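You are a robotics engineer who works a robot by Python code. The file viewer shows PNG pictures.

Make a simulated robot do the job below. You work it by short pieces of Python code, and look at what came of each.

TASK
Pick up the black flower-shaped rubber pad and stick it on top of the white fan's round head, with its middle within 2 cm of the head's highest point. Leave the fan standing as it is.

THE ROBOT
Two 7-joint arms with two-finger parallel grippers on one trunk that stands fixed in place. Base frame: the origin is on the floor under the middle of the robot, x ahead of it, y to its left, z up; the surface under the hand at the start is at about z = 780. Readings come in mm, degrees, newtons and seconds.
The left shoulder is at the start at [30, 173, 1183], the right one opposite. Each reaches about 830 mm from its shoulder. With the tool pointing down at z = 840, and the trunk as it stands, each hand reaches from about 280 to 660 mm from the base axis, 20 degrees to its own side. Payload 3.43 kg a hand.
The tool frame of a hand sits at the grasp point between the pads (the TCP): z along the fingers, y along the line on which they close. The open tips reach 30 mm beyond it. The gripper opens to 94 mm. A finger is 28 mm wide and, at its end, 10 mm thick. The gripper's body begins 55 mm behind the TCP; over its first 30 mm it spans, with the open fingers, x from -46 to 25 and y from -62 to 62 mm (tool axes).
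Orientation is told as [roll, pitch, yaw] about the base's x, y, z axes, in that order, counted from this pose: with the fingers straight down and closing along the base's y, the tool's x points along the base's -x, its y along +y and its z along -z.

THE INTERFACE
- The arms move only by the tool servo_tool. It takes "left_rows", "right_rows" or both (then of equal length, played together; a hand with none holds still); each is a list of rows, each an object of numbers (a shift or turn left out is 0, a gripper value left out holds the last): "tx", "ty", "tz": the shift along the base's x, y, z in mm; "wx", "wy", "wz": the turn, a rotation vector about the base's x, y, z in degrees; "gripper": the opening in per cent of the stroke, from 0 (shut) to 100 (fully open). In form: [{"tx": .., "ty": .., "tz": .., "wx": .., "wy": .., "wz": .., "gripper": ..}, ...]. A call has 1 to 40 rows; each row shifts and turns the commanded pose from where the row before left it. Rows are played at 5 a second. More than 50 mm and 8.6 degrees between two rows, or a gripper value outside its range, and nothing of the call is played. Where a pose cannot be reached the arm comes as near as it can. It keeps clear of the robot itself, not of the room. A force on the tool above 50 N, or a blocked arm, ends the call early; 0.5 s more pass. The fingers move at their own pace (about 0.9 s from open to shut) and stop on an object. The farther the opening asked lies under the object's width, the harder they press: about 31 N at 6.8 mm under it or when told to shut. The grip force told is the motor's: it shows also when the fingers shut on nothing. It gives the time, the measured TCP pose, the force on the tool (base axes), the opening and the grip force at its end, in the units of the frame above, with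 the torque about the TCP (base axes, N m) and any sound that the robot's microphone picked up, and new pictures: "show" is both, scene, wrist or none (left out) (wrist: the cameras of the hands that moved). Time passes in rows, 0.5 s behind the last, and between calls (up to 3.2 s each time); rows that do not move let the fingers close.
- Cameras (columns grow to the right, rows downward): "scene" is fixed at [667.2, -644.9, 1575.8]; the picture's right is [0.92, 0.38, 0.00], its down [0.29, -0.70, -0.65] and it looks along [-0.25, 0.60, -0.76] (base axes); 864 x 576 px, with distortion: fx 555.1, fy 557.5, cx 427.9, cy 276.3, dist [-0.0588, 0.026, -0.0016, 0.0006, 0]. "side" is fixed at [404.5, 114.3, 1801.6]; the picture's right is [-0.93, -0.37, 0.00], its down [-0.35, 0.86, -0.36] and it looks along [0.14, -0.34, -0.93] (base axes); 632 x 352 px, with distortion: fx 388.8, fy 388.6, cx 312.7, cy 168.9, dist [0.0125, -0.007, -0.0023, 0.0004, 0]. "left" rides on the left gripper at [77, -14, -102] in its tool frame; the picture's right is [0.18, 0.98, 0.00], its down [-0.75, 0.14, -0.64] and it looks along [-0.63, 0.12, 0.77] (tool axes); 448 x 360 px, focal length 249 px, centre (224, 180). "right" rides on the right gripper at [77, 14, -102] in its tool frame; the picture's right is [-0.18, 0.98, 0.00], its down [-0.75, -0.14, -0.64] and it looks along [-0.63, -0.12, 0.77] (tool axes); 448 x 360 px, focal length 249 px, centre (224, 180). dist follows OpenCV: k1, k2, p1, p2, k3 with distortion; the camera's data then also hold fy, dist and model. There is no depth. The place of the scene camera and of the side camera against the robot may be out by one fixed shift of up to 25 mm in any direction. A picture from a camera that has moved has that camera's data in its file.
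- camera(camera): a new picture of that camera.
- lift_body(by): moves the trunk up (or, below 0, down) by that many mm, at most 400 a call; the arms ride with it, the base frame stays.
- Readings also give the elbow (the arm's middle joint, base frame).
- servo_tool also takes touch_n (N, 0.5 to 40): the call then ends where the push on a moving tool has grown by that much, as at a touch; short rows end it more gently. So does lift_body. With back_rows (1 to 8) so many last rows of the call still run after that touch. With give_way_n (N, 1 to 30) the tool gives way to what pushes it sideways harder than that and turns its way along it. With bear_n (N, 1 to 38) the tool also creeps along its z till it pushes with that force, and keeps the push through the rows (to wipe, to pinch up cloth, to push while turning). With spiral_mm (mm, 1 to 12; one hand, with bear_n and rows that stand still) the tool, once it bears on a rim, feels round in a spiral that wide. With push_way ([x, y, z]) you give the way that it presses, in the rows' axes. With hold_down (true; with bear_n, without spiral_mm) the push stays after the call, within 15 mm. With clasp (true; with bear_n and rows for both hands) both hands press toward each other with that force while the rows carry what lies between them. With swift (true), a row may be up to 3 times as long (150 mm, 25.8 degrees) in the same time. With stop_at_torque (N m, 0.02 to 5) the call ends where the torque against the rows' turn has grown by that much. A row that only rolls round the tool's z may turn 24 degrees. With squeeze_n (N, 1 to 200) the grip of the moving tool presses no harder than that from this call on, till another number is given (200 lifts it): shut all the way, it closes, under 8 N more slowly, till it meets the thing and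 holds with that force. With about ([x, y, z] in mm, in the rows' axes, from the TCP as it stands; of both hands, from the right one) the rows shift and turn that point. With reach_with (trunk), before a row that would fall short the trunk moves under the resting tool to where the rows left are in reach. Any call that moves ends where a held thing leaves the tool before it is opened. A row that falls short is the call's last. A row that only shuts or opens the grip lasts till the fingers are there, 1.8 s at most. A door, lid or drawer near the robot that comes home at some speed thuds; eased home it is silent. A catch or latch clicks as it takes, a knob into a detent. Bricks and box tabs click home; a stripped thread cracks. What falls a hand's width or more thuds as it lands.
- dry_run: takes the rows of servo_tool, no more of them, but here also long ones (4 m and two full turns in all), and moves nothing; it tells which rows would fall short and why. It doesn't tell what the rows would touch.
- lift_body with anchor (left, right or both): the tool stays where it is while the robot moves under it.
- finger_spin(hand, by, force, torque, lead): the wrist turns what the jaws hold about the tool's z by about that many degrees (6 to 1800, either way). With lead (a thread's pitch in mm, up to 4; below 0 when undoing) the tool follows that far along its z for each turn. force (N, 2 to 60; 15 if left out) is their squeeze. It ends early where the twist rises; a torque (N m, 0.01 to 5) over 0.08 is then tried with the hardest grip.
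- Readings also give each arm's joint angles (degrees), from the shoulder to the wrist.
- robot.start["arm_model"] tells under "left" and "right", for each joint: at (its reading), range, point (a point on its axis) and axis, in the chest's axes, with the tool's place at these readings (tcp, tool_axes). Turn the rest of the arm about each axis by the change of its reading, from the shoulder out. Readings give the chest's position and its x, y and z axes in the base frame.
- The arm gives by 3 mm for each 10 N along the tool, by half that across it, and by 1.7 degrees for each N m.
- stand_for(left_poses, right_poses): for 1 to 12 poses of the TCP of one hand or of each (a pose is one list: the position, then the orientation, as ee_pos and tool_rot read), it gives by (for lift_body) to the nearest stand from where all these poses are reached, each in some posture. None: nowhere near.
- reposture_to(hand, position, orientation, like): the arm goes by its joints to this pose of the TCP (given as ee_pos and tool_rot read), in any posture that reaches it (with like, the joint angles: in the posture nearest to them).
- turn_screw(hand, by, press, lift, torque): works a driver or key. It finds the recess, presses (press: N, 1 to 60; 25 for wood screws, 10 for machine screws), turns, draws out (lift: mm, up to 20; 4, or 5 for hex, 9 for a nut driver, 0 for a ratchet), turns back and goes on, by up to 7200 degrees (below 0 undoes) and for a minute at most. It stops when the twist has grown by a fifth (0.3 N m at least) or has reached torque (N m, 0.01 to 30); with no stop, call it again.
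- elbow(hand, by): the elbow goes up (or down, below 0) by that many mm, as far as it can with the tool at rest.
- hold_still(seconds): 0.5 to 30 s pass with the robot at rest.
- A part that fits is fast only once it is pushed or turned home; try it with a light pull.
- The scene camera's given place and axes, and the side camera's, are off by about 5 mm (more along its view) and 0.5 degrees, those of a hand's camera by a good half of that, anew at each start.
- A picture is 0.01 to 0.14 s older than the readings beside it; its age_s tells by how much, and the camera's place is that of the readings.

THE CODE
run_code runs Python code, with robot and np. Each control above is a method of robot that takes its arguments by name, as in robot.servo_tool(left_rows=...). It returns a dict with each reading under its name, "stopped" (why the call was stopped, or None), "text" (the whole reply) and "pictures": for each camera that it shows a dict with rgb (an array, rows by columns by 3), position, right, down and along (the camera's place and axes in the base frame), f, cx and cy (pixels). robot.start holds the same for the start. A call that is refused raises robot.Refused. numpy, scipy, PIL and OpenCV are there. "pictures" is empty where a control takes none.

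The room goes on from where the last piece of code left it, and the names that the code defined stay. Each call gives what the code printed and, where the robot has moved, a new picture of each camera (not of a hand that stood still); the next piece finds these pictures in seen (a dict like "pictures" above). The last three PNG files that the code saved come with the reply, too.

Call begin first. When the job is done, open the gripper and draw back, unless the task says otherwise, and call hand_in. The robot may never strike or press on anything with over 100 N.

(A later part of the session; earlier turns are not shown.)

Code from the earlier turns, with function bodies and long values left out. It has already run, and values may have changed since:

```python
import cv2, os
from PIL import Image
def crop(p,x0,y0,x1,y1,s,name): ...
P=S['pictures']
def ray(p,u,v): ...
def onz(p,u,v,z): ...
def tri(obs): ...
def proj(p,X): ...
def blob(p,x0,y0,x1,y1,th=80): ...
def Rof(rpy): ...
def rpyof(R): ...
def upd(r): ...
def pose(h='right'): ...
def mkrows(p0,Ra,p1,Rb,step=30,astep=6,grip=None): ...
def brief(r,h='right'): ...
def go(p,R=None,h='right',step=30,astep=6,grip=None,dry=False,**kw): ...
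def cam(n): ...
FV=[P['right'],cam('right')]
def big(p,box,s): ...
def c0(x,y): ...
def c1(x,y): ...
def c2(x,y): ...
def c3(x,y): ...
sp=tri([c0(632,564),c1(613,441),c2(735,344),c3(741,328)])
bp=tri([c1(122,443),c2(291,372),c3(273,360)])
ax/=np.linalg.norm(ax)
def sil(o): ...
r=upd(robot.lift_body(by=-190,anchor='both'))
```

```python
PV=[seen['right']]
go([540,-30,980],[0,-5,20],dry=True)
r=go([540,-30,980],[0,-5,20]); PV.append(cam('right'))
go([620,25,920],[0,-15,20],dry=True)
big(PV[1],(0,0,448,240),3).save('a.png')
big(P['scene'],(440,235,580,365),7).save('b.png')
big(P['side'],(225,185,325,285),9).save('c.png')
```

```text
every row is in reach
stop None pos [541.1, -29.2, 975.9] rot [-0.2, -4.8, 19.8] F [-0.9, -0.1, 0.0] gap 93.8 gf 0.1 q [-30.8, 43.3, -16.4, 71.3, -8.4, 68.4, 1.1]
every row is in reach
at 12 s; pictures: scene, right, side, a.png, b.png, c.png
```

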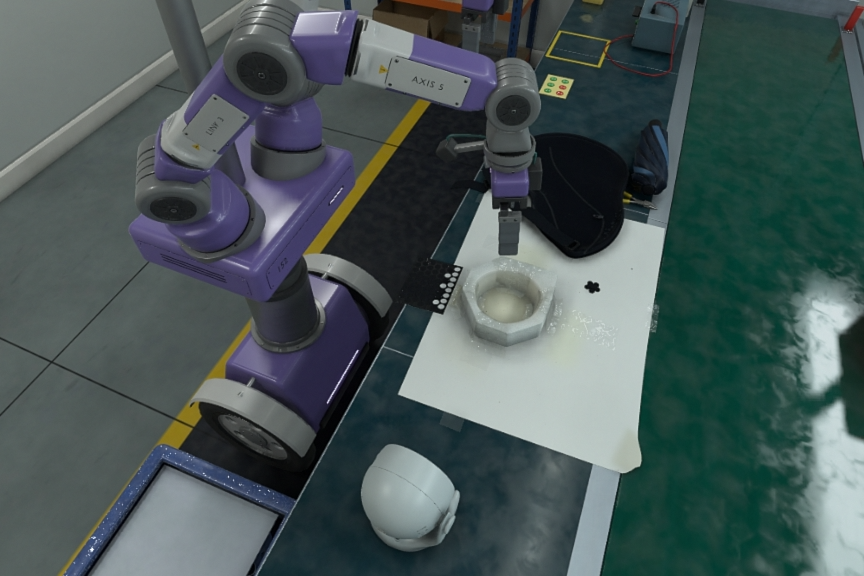

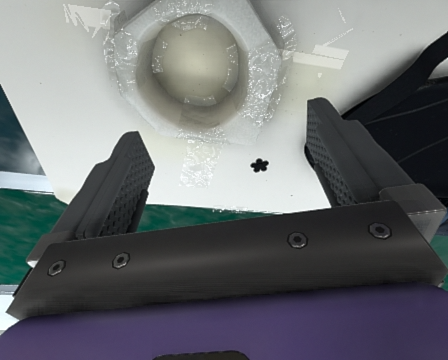

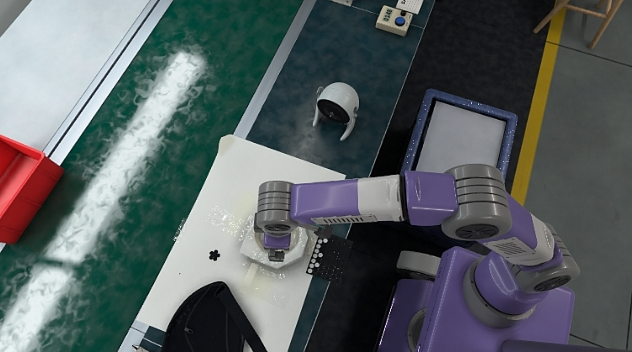

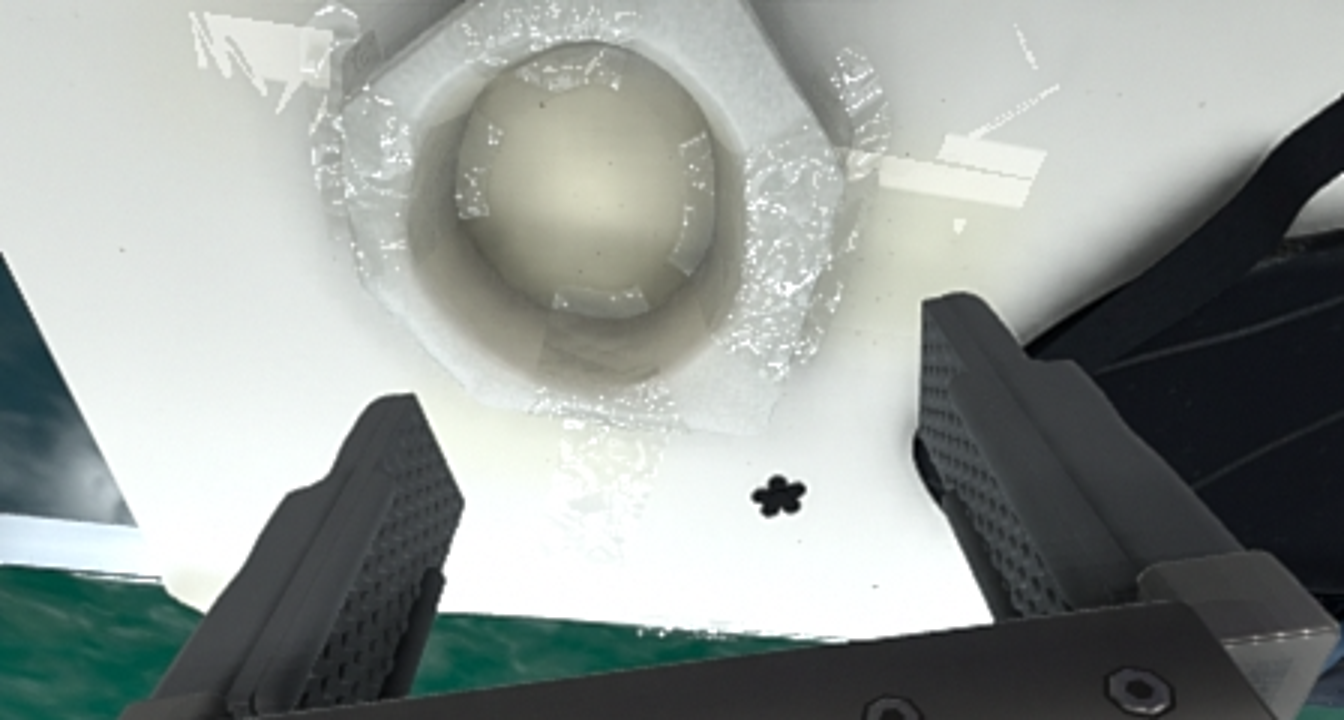

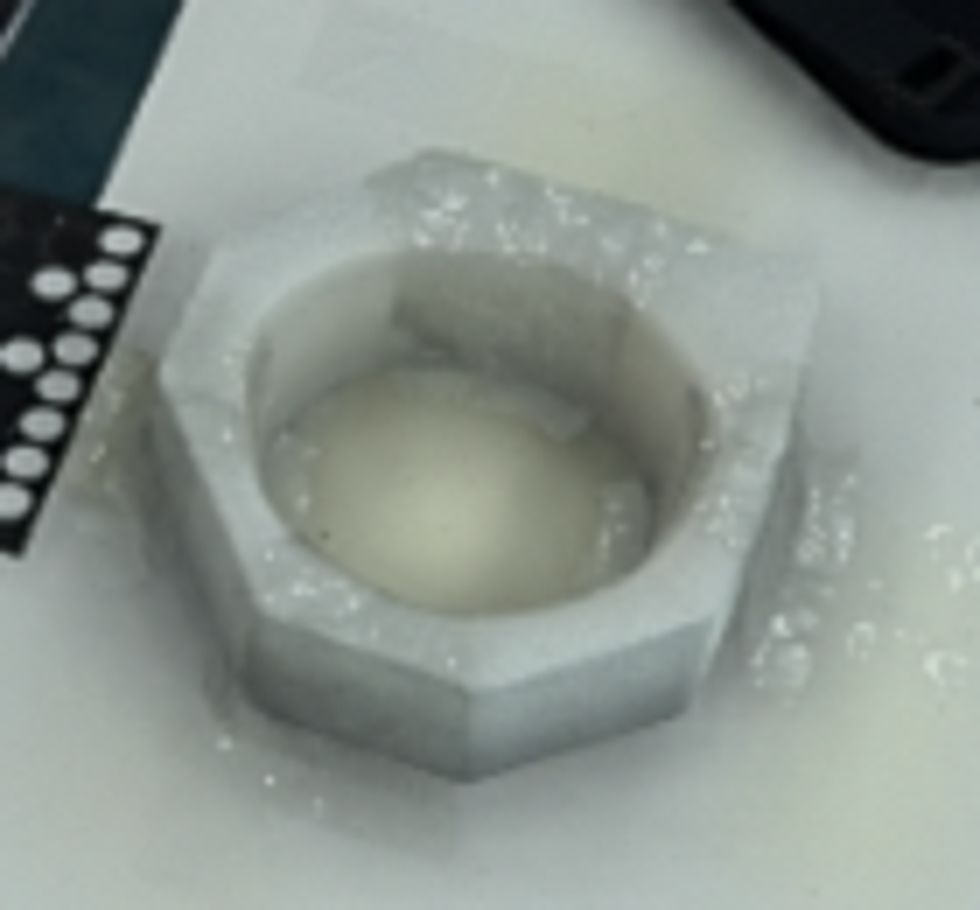

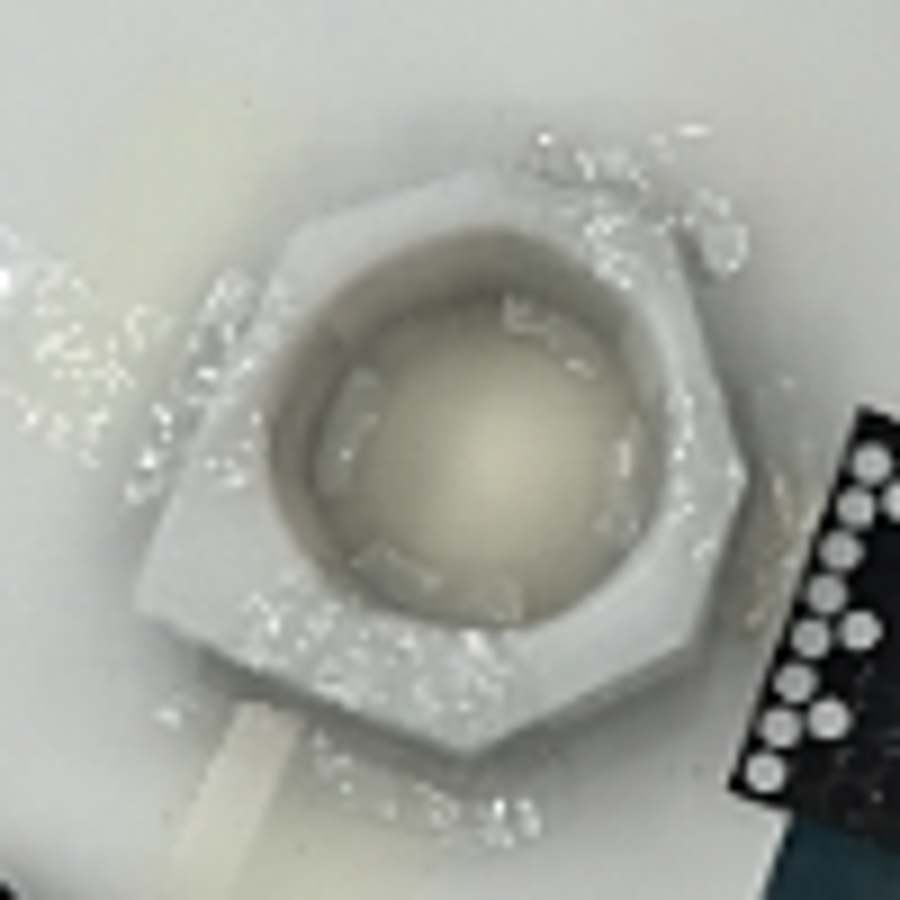

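```python
def sc(x,y): return (P['scene'],440+x/7-.5,235+y/7-.5)
def sd(x,y): return (P['side'],225+x/9-.5,185+y/9-.5)
def h1(x,y): return (PV[1],x/3-.5,y/3-.5)
for a,b,c in [((815,255),(137,600),(765,432)),((425,150),(470,752),(843,170)),((472,690),(470,170),(362,285)),((718,615),(295,235),(470,392)),((258,610),(668,222),(345,105))]:
    print(tri([sc(*a),sd(*b)]),tri([sd(*b),h1(*c)]),tri([sc(*a),h1(*c)]))
print(onz(*sc(468,780),780), onz(*sc(472,690),825))
r=go([620,25,920],[0,-15,20]); PV.append(cam('right'))
big(PV[2],(120,0,360,200),4).save('a.png')
```

```text
(array([630.3780006 ,  34.05116985, 842.10288707]), [1.0, 1.0]) (array([638.55136777,  30.05464516, 805.45772177]), [0.9, 0.9]) (array([626.08211755,  28.20143465, 836.91898349]), [9.7, 9.7])
(array([529.14965923,  36.37589821, 836.83564086]), [0.6, 0.6]) (array([535.32567744,  33.00643326, 789.69181808]), [0.6, 0.6]) (array([525.06603666,  22.76327315, 844.27477985]), [7.3, 7.3])
(array([ 592.89586314, -115.10538201,  830.37217303]), [4.1, 4.1]) (array([ 600.9436053 , -128.69088087,  800.02655819]), [7.7, 7.7]) (array([ 585.61414348, -122.81854537,  834.21939636]), [4.9, 4.9])
(array([635.84495185, -76.75003761, 833.32427105]), [1.1, 1.1]) (array([644.38736827, -91.71888851, 794.48242698]), [6.9, 6.9]) (array([629.09697954, -85.88753416, 833.51112628]), [10.9, 10.9])
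(array([ 536.83720564, -119.22630719,  837.8415522 ]), [0.1, 0.1]) (array([ 541.96473313, -133.74414155,  790.9554192 ]), [3.5, 3.5]) (array([ 531.65495301, -120.33582617,  835.43624128]), [5.3, 5.3])
[ 590.74900052 -106.86136714  780.        ] [ 588.49482323 -112.88451904  825.        ]
stop None pos [618.3, 26.4, 919.7] rot [0.4, -15.2, 20.1] F [0.6, -0.3, 0.4] gap 93.8 gf 0.1 q [-28.0, 58.5, -14.3, 55.7, -7.1, 58.6, 1.9]
at 14 s; pictures: scene, right, side, a.png
```

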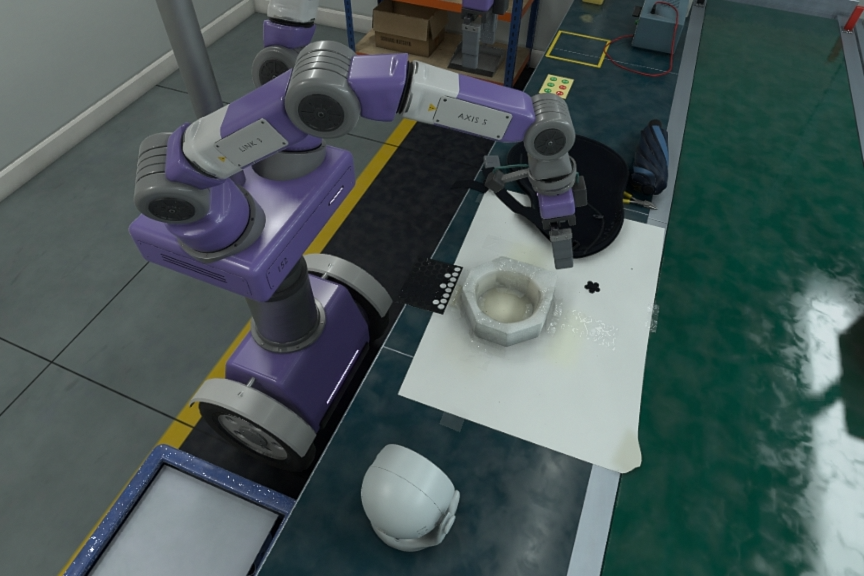

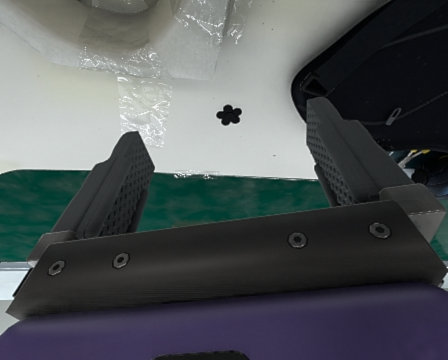

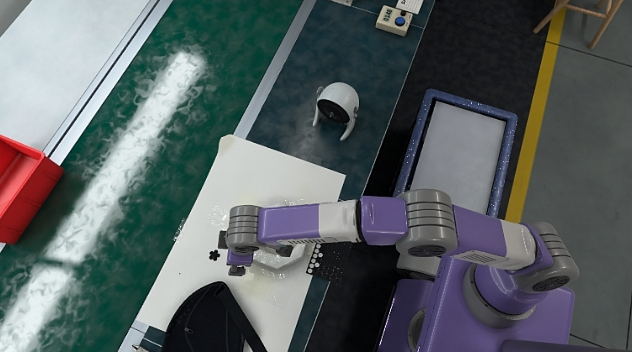

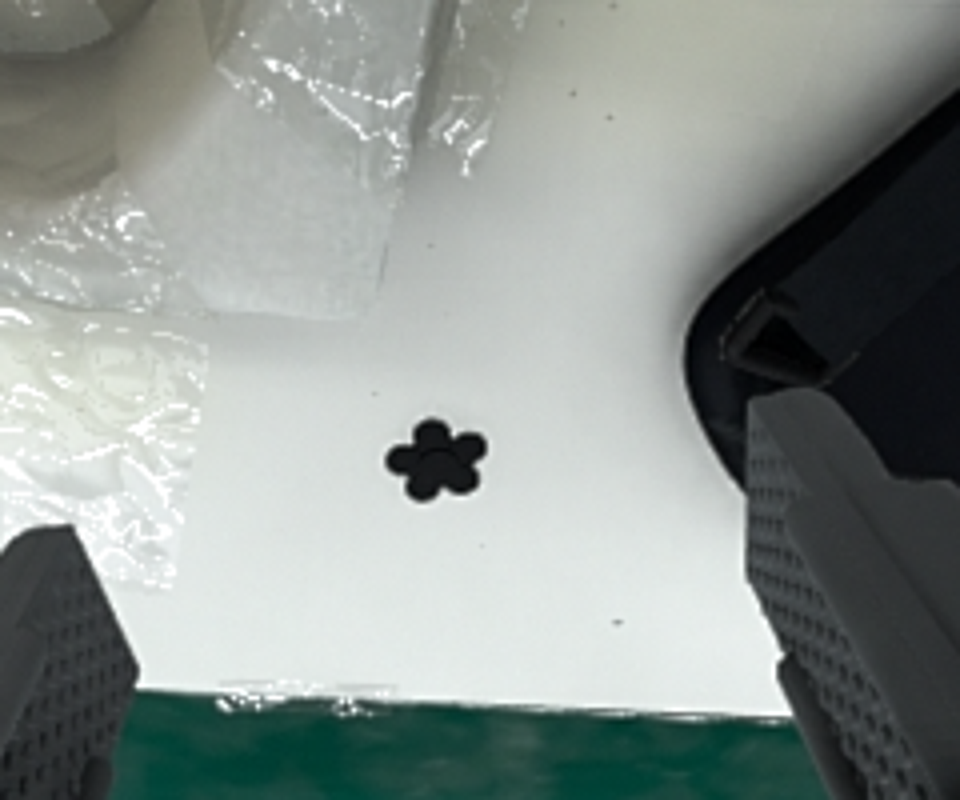

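```python
def gam(p,box,s,g=0.45):
    a=np.array(big(p,box,s)).astype(float)/255
    return Image.fromarray((255*a**g).astype(np.uint8))
def padc(p,guess,rad=22,th=90):
    u,v=proj(p,guess)[0]; u=int(u);v=int(v)
    return blob(p,max(u-rad,0),max(v-rad,0),u+rad,v+rad,th)
o=[(p,)+padc(p,[700,62,782],rad=20)[:2] for p in PV[1:]]
print(tri(o),[onz(*x,781) for x in o])
for tilt in [22,24,26,28,30]:
    R=Rof([0,-tilt,19]); p=np.array([698,62,781])-R[:,2]*30-R[:,0]*14
    print(tilt,p.round(1)); go(p,R,dry=True)
r=go([672,52,870],[0,-28,19]); PV.append(cam('right'))
u,v=proj(PV[-1],[700,62,782])[0];u=int(u);v=int(v)
gam(PV[-1],(u-40,v-35,u+40,v+35),12).save('a.png')
big(cam('scene'),(480,140,660,330),5).save('b.png')
```

```text
(array([700.61217313,  56.13727214, 774.08074278]), [0.4, 0.4]) [array([695.34748731,  53.79568557, 781.        ]), array([694.43615337,  54.58542795, 781.        ])]
22 [699.6  62.6 814.1]
right hand would fall short: row 5 (row 5: the arm is stretched; short by 20.0 mm and 1.0 degrees; no clear posture reaches the last pose from here; it does with the tool turned by [10.0, -28.0, 0.0] degrees about the base axes; with reach_with the robot looks for a place from which the rows are in reach)
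24 [698.6  62.2 814.1]
right hand would fall short: row 5 (row 5: the arm is stretched; short by 3.0 mm and 0.0 degrees; another posture of the arm reaches the last pose; with reach_with the robot looks for a place from which the rows are in reach)
26 [697.5  61.8 814.1]
every row is in reach
28 [696.4  61.4 814.1]
every row is in reach
30 [695.3  61.1 814. ]
every row is in reach
stop None pos [671.3, 50.6, 872.7] rot [0.0, -27.7, 18.9] F [-1.5, -0.1, -0.1] gap 93.8 gf 0.0 q [-26.3, 66.6, -14.8, 52.4, -7.7, 41.0, 4.1]
at 15 s; pictures: scene, right, side, a.png, b.png
```

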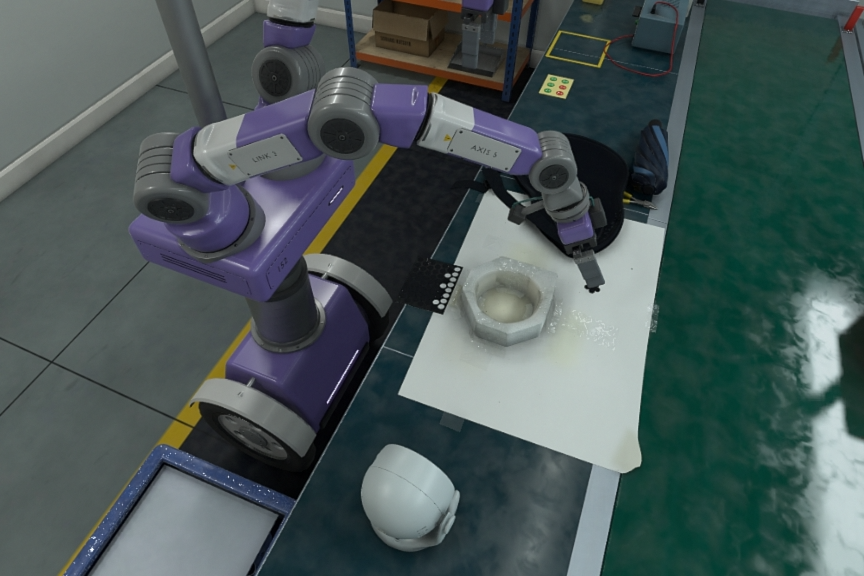

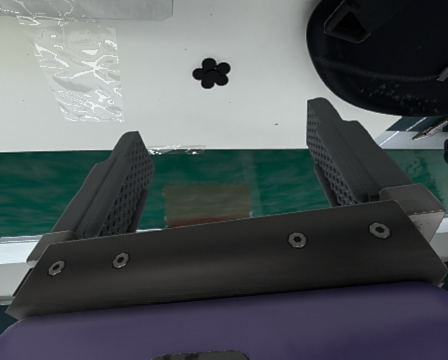

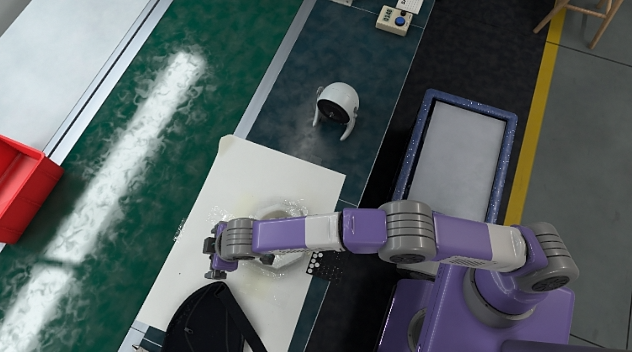

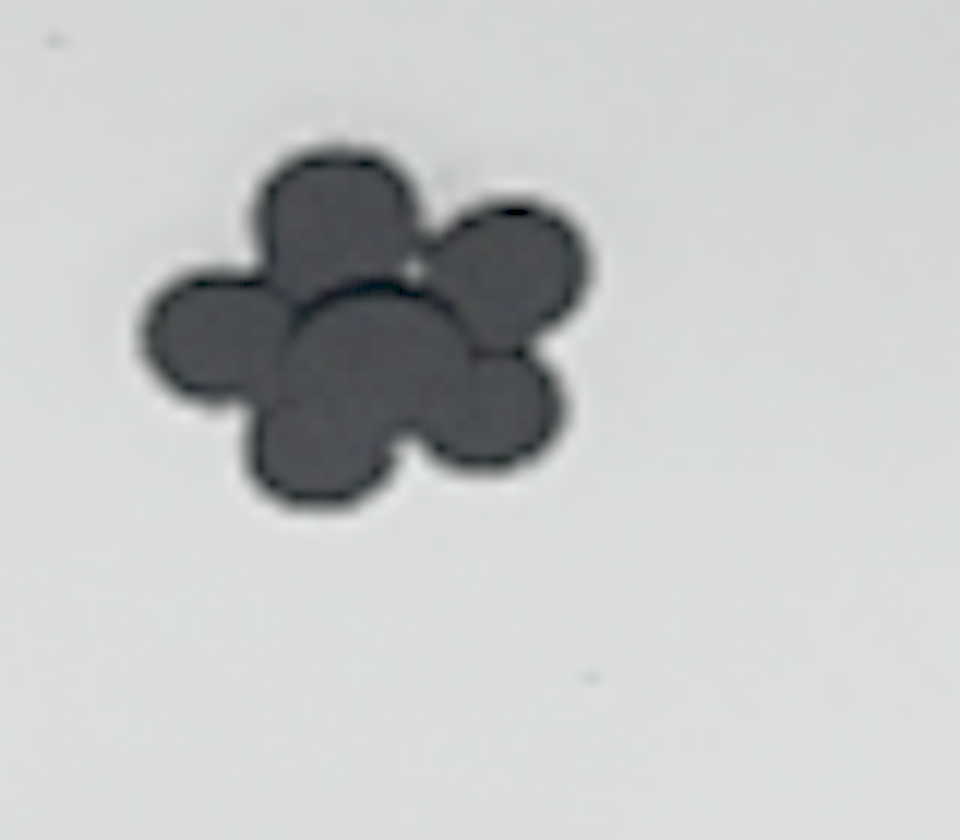

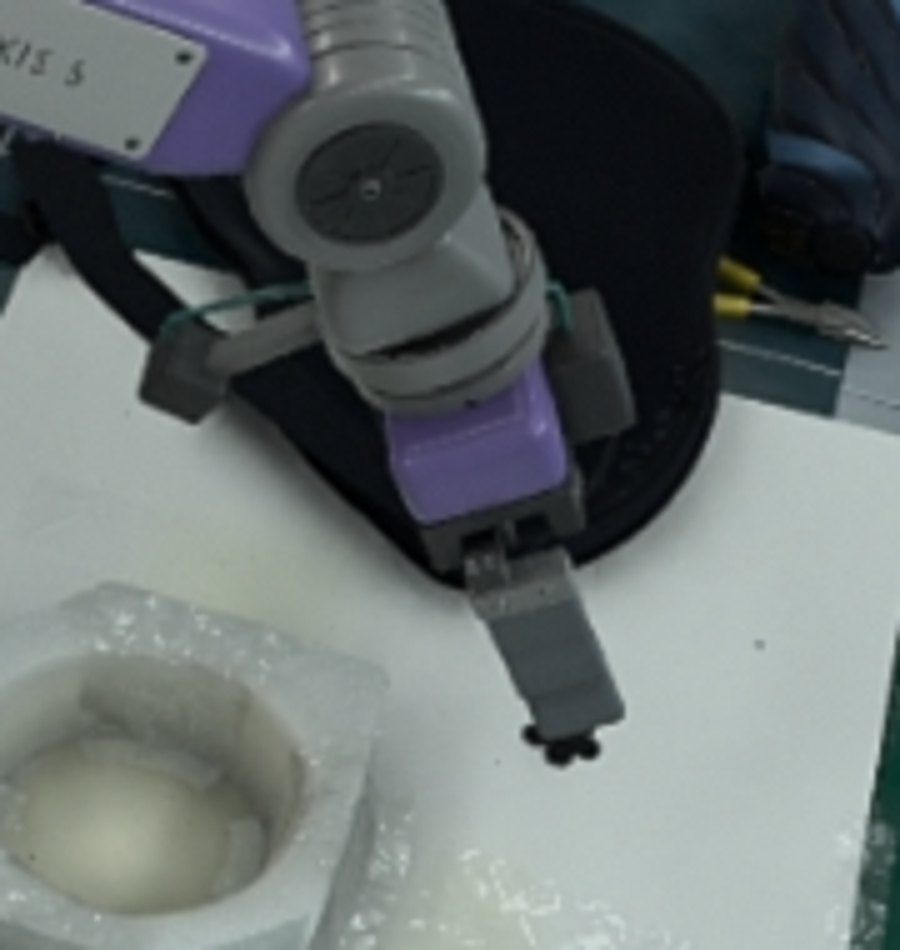

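```python
def rect(p,c,z,half=25,res=0.1,g=0.5):
    n=int(2*half/res); s=(np.arange(n)+.5)*res-half
    # picture up = +x, picture left = +y
    X=c[0]-s[:,None]+0*s[None,:];Y=c[1]-s[None,:]+0*s[:,None]
    uv=proj(p,np.stack([X.ravel(),Y.ravel(),np.full(n*n,z)],1)).astype(np.float32)
    im=cv2.remap(p['rgb'],uv[:,0].reshape(n,n),uv[:,1].reshape(n,n),cv2.INTER_CUBIC)
    im=(255*(im/255.)**g).astype(np.uint8)
    for k in range(-half,half+1,5):
        i=int((k+half)/res); col=(255,0,0) if k==0 else (0,160,255)
        cv2.line(im,(i,0),(i,8 if k else n),col,1);cv2.line(im,(0,i),(8 if k else n,i),col,1)
    return im
o=[(p,)+padc(p,[696,55,781],rad=r_)[:2] for p,r_ in zip(PV[1:],[16,20,28])]
print(tri(o),[onz(*x,781) for x in o])
Image.fromarray(np.hstack([rect(p,[695,54],781) for p in PV[1:]])).save('a.png')
```

```text
(array([697.53126531,  54.82562525, 777.4045177 ]), [0.6, 0.6, 0.8]) [array([695.34748731,  53.79568557, 781.        ]), array([694.43615337,  54.58542795, 781.        ]), array([693.4134616 ,  53.45479692, 781.        ])]
at 15 s; pictures: a.png
```

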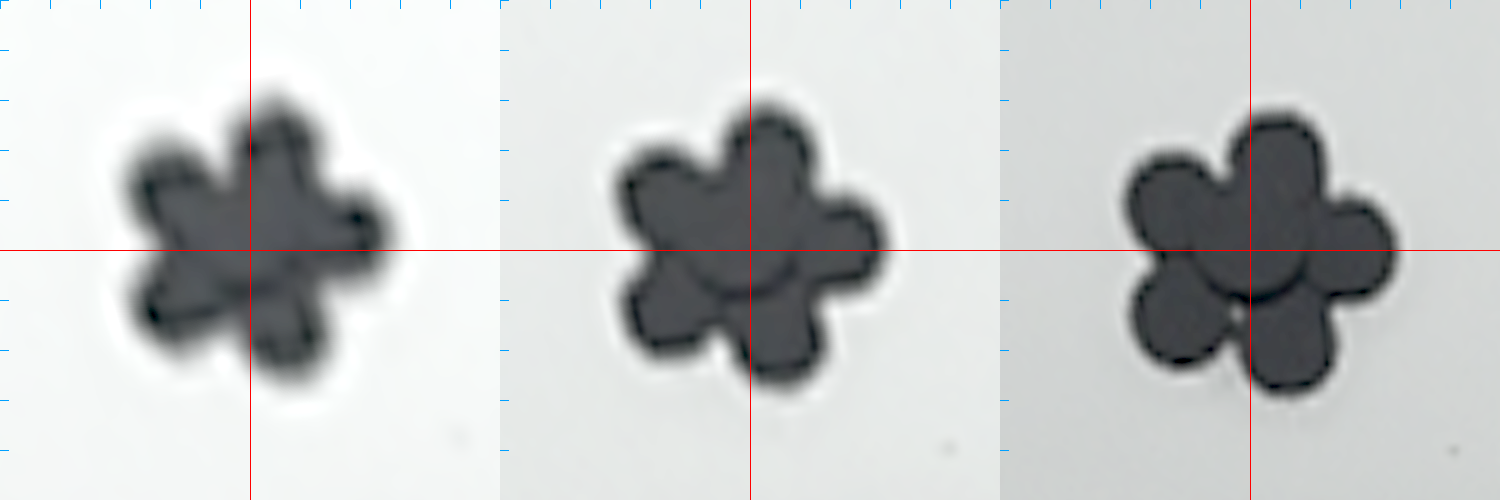

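```python
RG=Rof([0,-24,21]); fw=np.array([np.cos(np.radians(21)),np.sin(np.radians(21)),0]); lf=np.array([-fw[1],fw[0],0])
def tcp_for(corner,R): return np.array(corner,float)-R[:,2]*30-R[:,0]*14
def corner(h='right'):
    p,R=pose(h); return p+R[:,2]*30+R[:,0]*14
C=np.array([695.5,54,780])-3.9*fw
go(tcp_for(C+[0,0,-3],RG),RG,dry=True)
r=go(tcp_for(C+[0,0,20],RG),RG,grip=45,step=10)
r=upd(robot.hold_still(seconds=0.7));brief(r);print(corner())
p=cam('right');PV.append(p)
im=big(p,(130,40,320,200),5);im.save('a.png')
big(cam('scene'),(480,160,660,340),5).save('b.png')
```

```text
every row is in reach
stop None pos [693.4, 52.0, 833.7] rot [-0.3, -24.4, 21.0] F [0.1, 0.1, -0.4] gap 43.0 gf 0.0 q [-21.3, 79.9, -12.4, 30.1, -6.9, 52.4, -0.6]
stop None pos [693.4, 52.1, 833.6] rot [-0.3, -24.4, 21.0] F [0.4, 0.4, 0.1] gap 43.0 gf 0.0 q [-21.4, 79.7, -12.4, 30.4, -6.9, 52.1, -0.5]
[693.12336958  51.82555724 800.49640266]
at 17 s; pictures: scene, right, side, a.png, b.png
```

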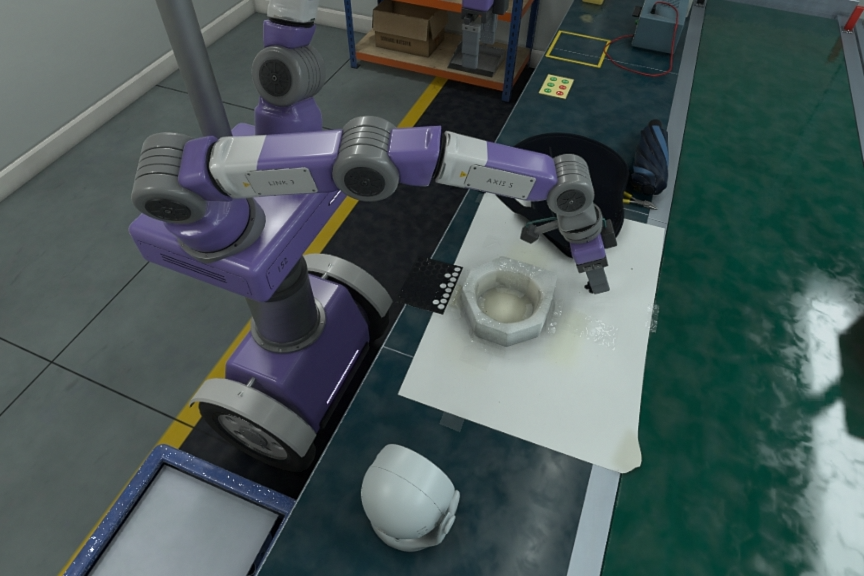

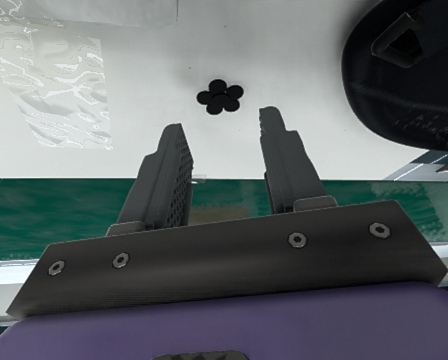

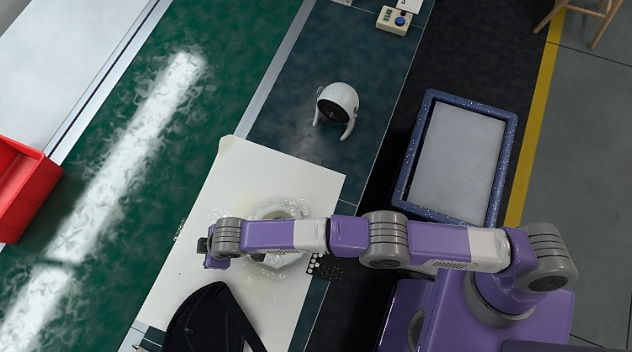

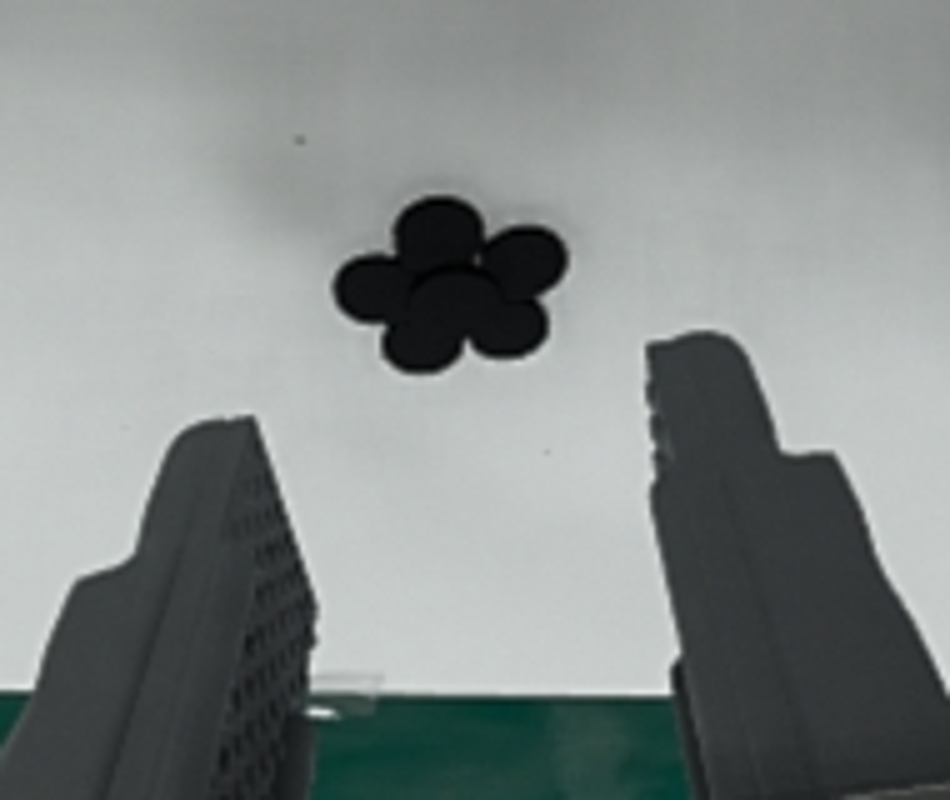

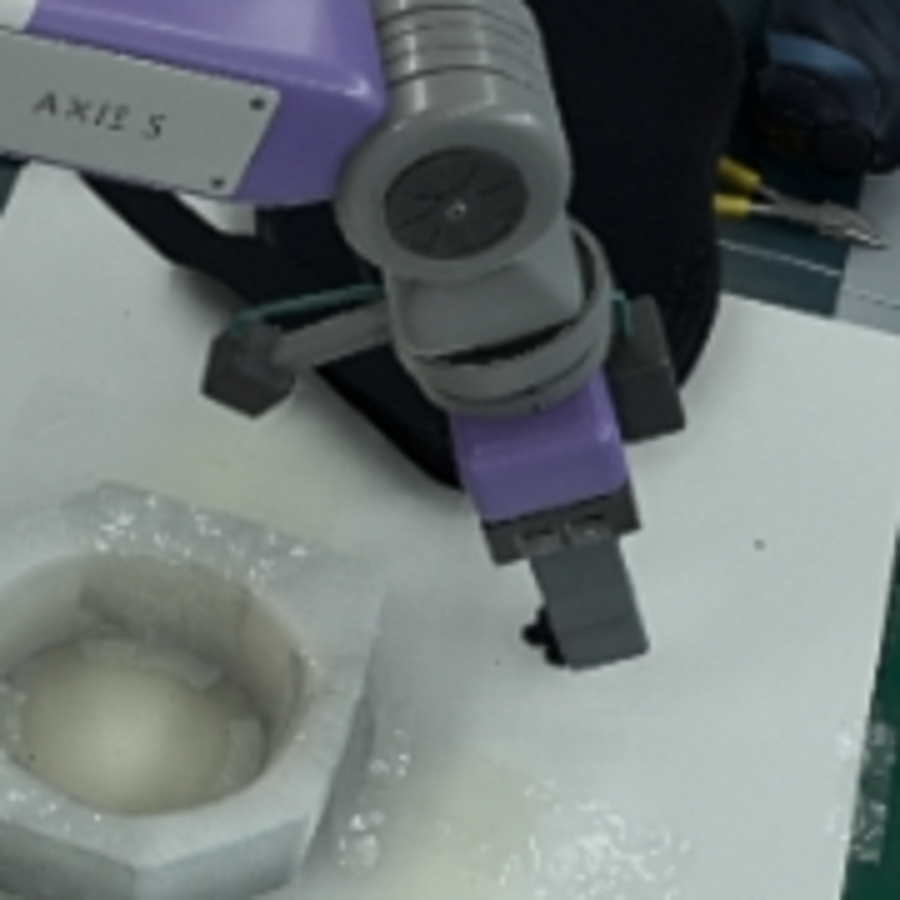

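```python
p=PV[-1];T,R=pose()
print('pred',proj(p,[corner()-R[:,1]*21.5,corner()+R[:,1]*21.5]))
def totool(p,T,R,u,v):
    o,r=ray(p,u,v);return R.T@(o-T),R.T@r
for (u,v,y) in [(180.1,122.7,-21.5),(258.9,108.1,21.5),(137.5,131,-46.9),(307.2,99.3,46.9)]:
    o,r=totool(p,T,R,u,v); print(o.round(1),'at y',(o+r*(y-o[1])/r[1]).round(1),'at z30',(o+r*(30-o[2])/r[2]).round(1),'at x14',(o+r*(14-o[0])/r[0]).round(1))
o=[(q,)+padc(q,[696,55,780],rad=r_,th=60)[:2] for q,r_ in zip(PV[1:],[16,20,28,26])]
print(tri(o),[onz(*x,780) for x in o])
rows=[dict(tz=-2.0)]*14
r=upd(robot.servo_tool(right_rows=[dict(tz=-5.0)]*2));brief(r)
r=upd(robot.servo_tool(right_rows=[dict(tz=-1.0)]*22,touch_n=2));print(r['text']);print(corner())
p=cam('right');PV.append(p)
im=big(p,(150,60,300,180),7);im.save('a.png')
big(cam('scene'),(480,160,660,340),5).save('b.png')
```

```text
pred [[183.72208204 127.65609092]
 [257.84175154 114.65299296]]
[  78.    14.1 -100. ] at y [ 19.3 -21.5  26. ] at z30 [ 17.4 -22.6  30. ] at x14 [ 14.  -24.7  37.3]
[  78.    14.1 -100. ] at y [24.6 21.5 15.3] at z30 [17.7 22.4 30. ] at x14 [14.  23.  38.1]
[  78.    14.1 -100. ] at y [ 18.7 -46.9  26.3] at z30 [ 17.  -48.7  30. ] at x14 [ 14.  -51.7  36.3]
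[  78.    14.1 -100. ] at y [20.4 46.9 24.4] at z30 [17.8 48.4 30. ] at x14 [14.  50.6 38.3]
(array([696.88129031,  54.53037715, 778.083596  ]), [0.7, 0.6, 0.7, 0.4]) [array([696.112566  ,  54.30565428, 780.        ]), array([695.28741212,  54.67452617, 780.        ]), array([694.30881623,  53.66495605, 780.        ]), array([694.86724018,  53.62268505, 780.        ])]
stop None pos [694.1, 53.1, 823.5] rot [-0.3, -24.4, 21.0] F [-1.0, 0.4, 1.0] gap 43.0 gf 0.1 q [-21.2, 80.2, -12.5, 31.2, -7.0, 50.9, -0.4]
clock: 20.7
left_ee_pos: [365.3, 334.0, 1052.9]
left_tool_rot: [0.0, 0.0, -0.1]
left_wrist_force: [-0.1, 1.0, 0.3]
left_wrist_torque: [-0.01, -0.01, 0.01]
left_finger_gap: 93.9
left_grip_force: 0.1
left_joint angles: [4.1, 1.0, -6.3, 99.3, -20.2, 76.7, -6.2]
left_elbow: [71.7, 288.8, 1295.0]
right_ee_pos: [693.1, 52.9, 814.6]
right_tool_rot: [-0.3, -24.4, 21.0]
right_wrist_force: [0.0, -0.4, 0.4]
right_wrist_torque: [0.0, 0.0, 0.01]
right_finger_gap: 43.0
right_grip_force: 0.1
right_joint angles: [-20.9, 80.8, -12.4, 31.7, -7.0, 49.8, -0.4]
right_elbow: [332.8, -75.1, 1047.0]
right joints allow a turn about the tool's z of: [180.0, -180.0]
trunk travel left (down, up): [-111.0, 299.0]
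chest position: [-0.3, 0.9, 993.3]
chest axes: [[1.0, 0.0, 0.0001], [0.0, 1.0, 0.0], [-0.0001, 0.0, 1.0]]
stopped in row 12 (right hand): the force on the tool changed by as much as was asked; the commanded pose now lies on the row's line, as far along as the tool got
[692.82336958  52.62555724 781.49640266]
at 21 s; pictures: scene, right, side, a.png, b.png
```

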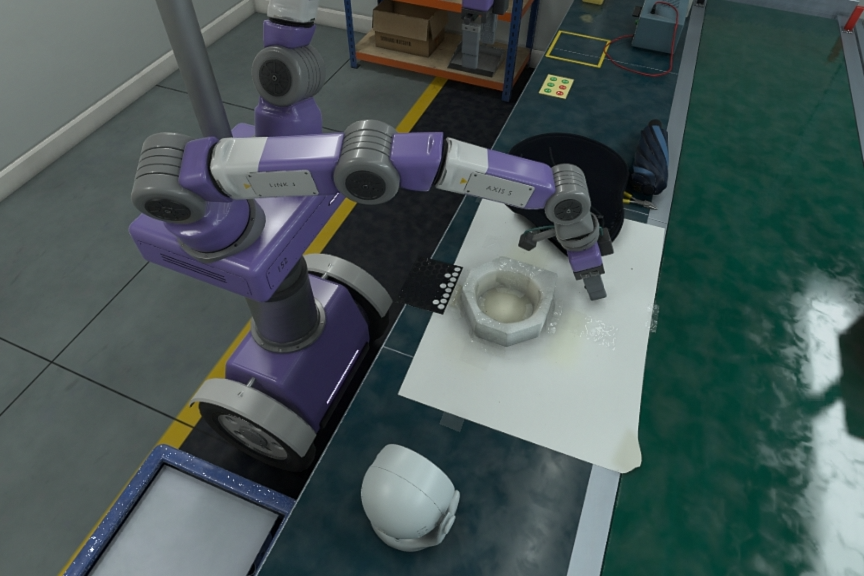

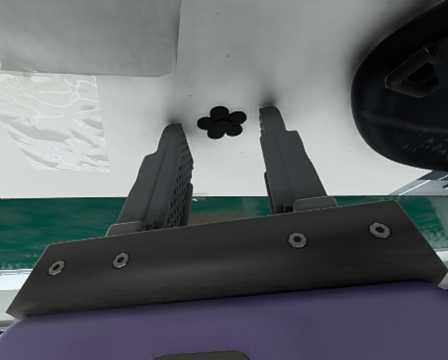

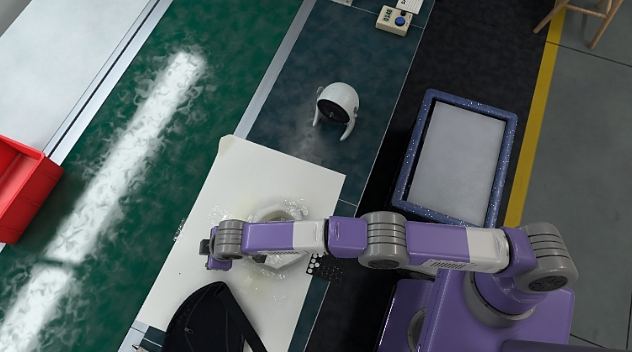

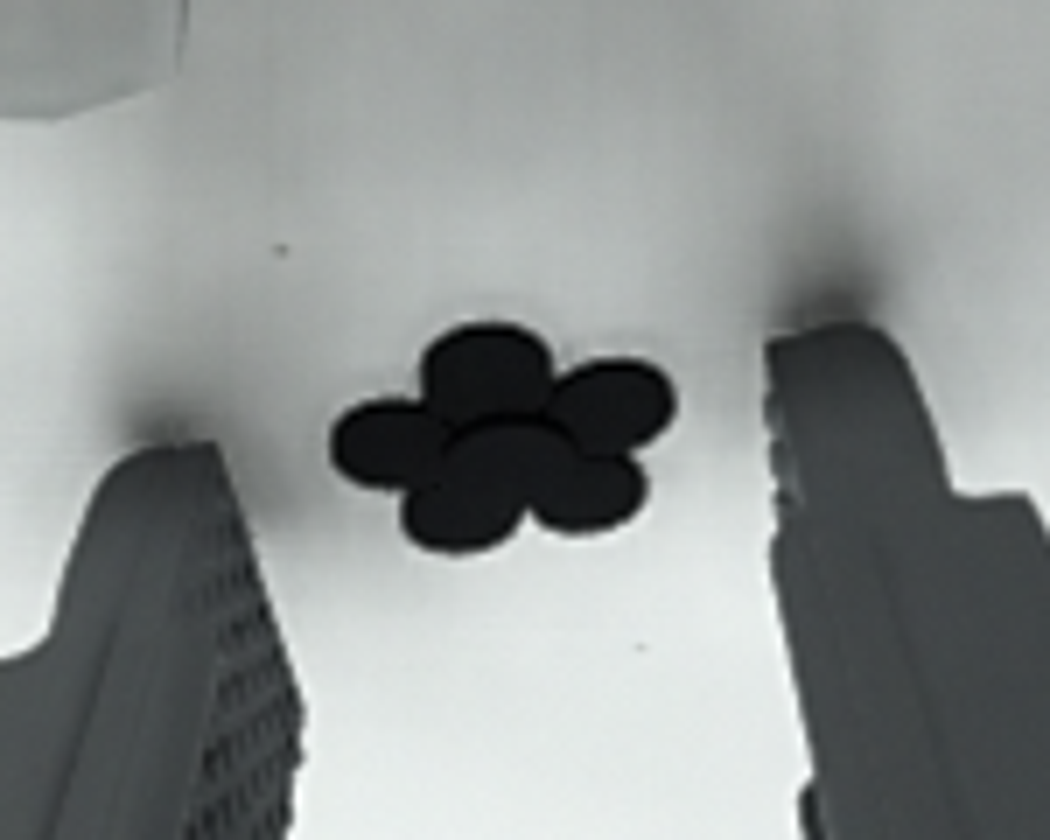

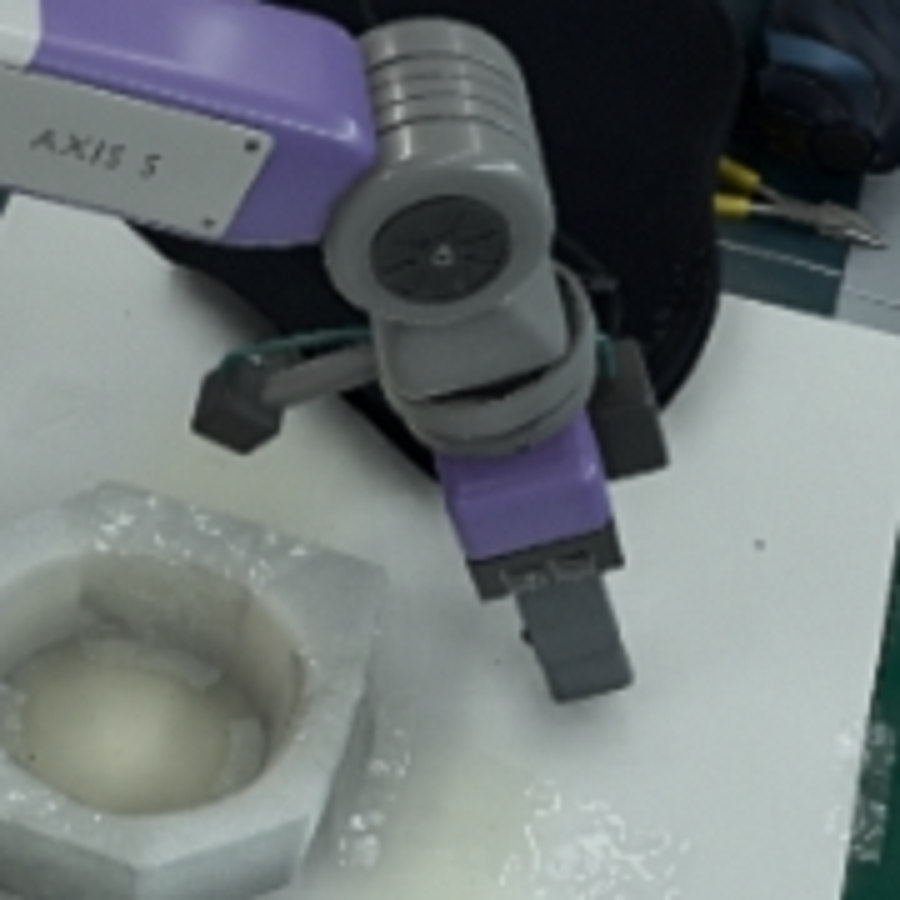

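```python
p=PV[-1]
def h(x,y,z): return onz(p,150+x/7-.5,60+y/7-.5,z)
cl,cr=h(215,443,781.2),h(768,343,781.2); pe,pc=h(388,443,781.8),h(612,405,781.8)
m=(cl+cr)/2
for n,x in dict(cl=cl,cr=cr,pe=pe,pc=pc).items(): print(n,round((x-m)@fw,1),round((x-m)@lf,1))
def mv(d,n=1,still=2,**kw):
    d=np.array(d,float)/n
    rows=[dict(tx=float(d[0]),ty=float(d[1]),tz=float(d[2]))]*n+[dict(tx=0.)]*still
    r=upd(robot.servo_tool(right_rows=rows,**kw));brief(r);print('  corner',corner().round(1));return r
r=mv(fw*1.3+[0,0,0.5],still=4)
for i in range(4):
    r=mv([0,0,-0.4],still=4)
    if r['right_wrist_force'][2]>2: break
p=cam('right');PV.append(p)
im=big(p,(150,60,300,180),7);im.save('a.png')
```

```text
cl 0.2 -22.2
cr -0.2 22.2
pe 3.1 -8.6
pc 3.1 9.6
stop None pos [694.3, 52.2, 813.6] rot [-0.3, -24.4, 21.0] F [-0.1, 0.4, -0.2] gap 43.0 gf 0.2 q [-20.9, 81.2, -12.4, 30.8, -7.0, 50.2, -0.4]
  corner [694.   51.9 780.5]
stop None pos [694.8, 52.4, 813.6] rot [-0.3, -24.4, 21.0] F [-0.7, -0.1, 2.0] gap 43.0 gf 0.1 q [-20.7, 81.8, -12.3, 29.6, -6.9, 50.9, -0.6]
  corner [694.5  52.1 780.5]
stop None pos [694.7, 52.4, 813.6] rot [-0.3, -24.4, 21.0] F [-0.5, 0.5, -0.1] gap 43.0 gf 0.0 q [-20.8, 81.5, -12.4, 30.2, -7.0, 50.6, -0.5]
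  corner [694.4  52.1 780.5]
stop None pos [694.8, 52.1, 813.5] rot [0.0, -24.6, 21.0] F [0.3, 1.6, 2.2] gap 42.7 gf 1.2 q [-20.7, 81.5, -12.2, 30.2, -6.9, 50.5, -0.6]
  corner [694.6  52.  780.4]
at 25 s; pictures: scene, side, a.png
```

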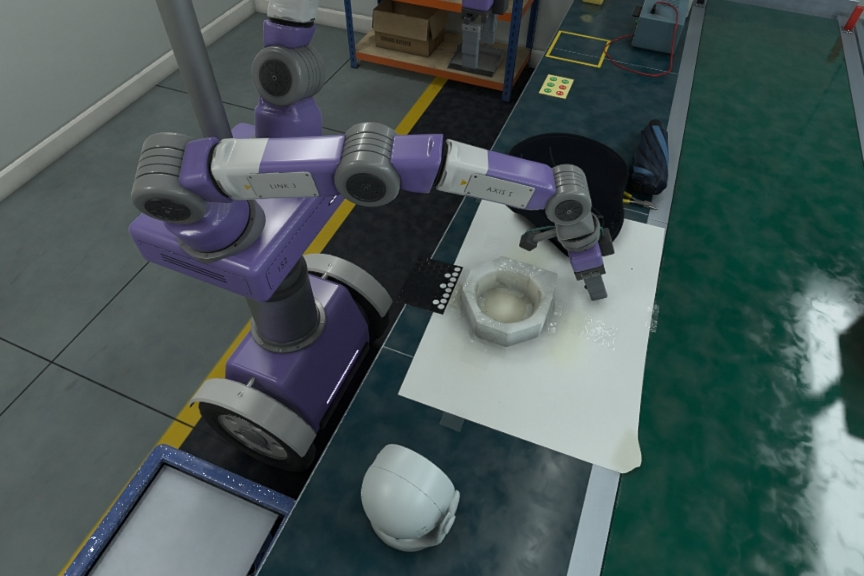

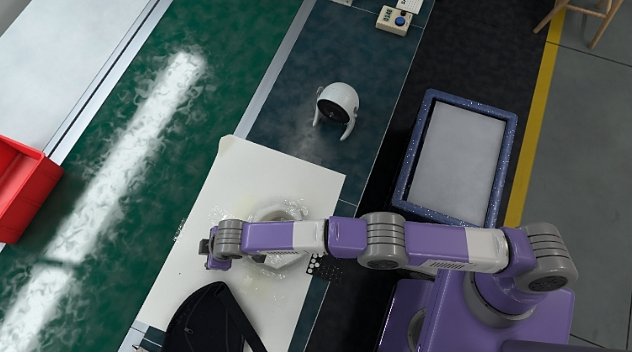

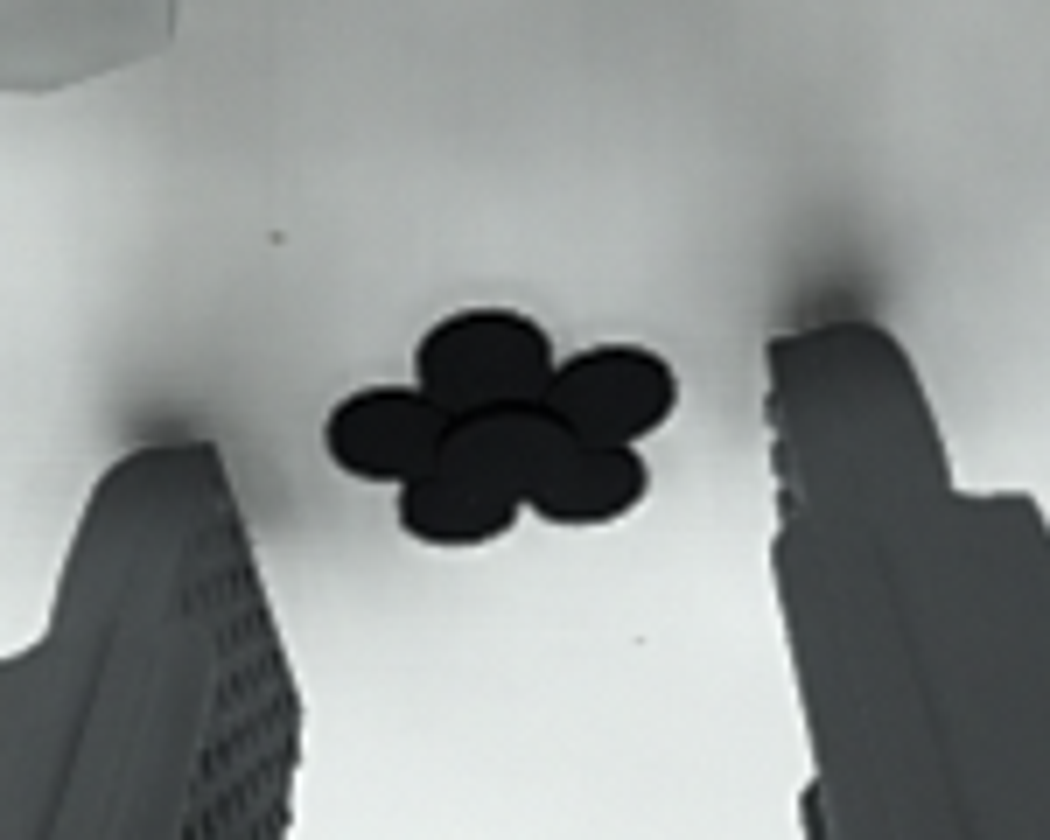

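```python
r=upd(robot.servo_tool(right_rows=[dict(gripper=0)]+[dict(tx=0.)]*8,squeeze_n=7));brief(r);print(corner())
p=cam('right');PV.append(p)
im=big(p,(150,60,300,180),7);im.save('a.png')
```

```text
stop None pos [694.3, 52.7, 813.6] rot [-0.3, -24.0, 21.2] F [-0.5, 2.5, 0.2] gap 27.6 gf 6.7 q [-20.6, 82.2, -12.2, 28.6, -7.0, 51.9, -1.0]
[693.80887282  52.34102325 780.49969895]
at 29 s; pictures: scene, right, side, a.png
```

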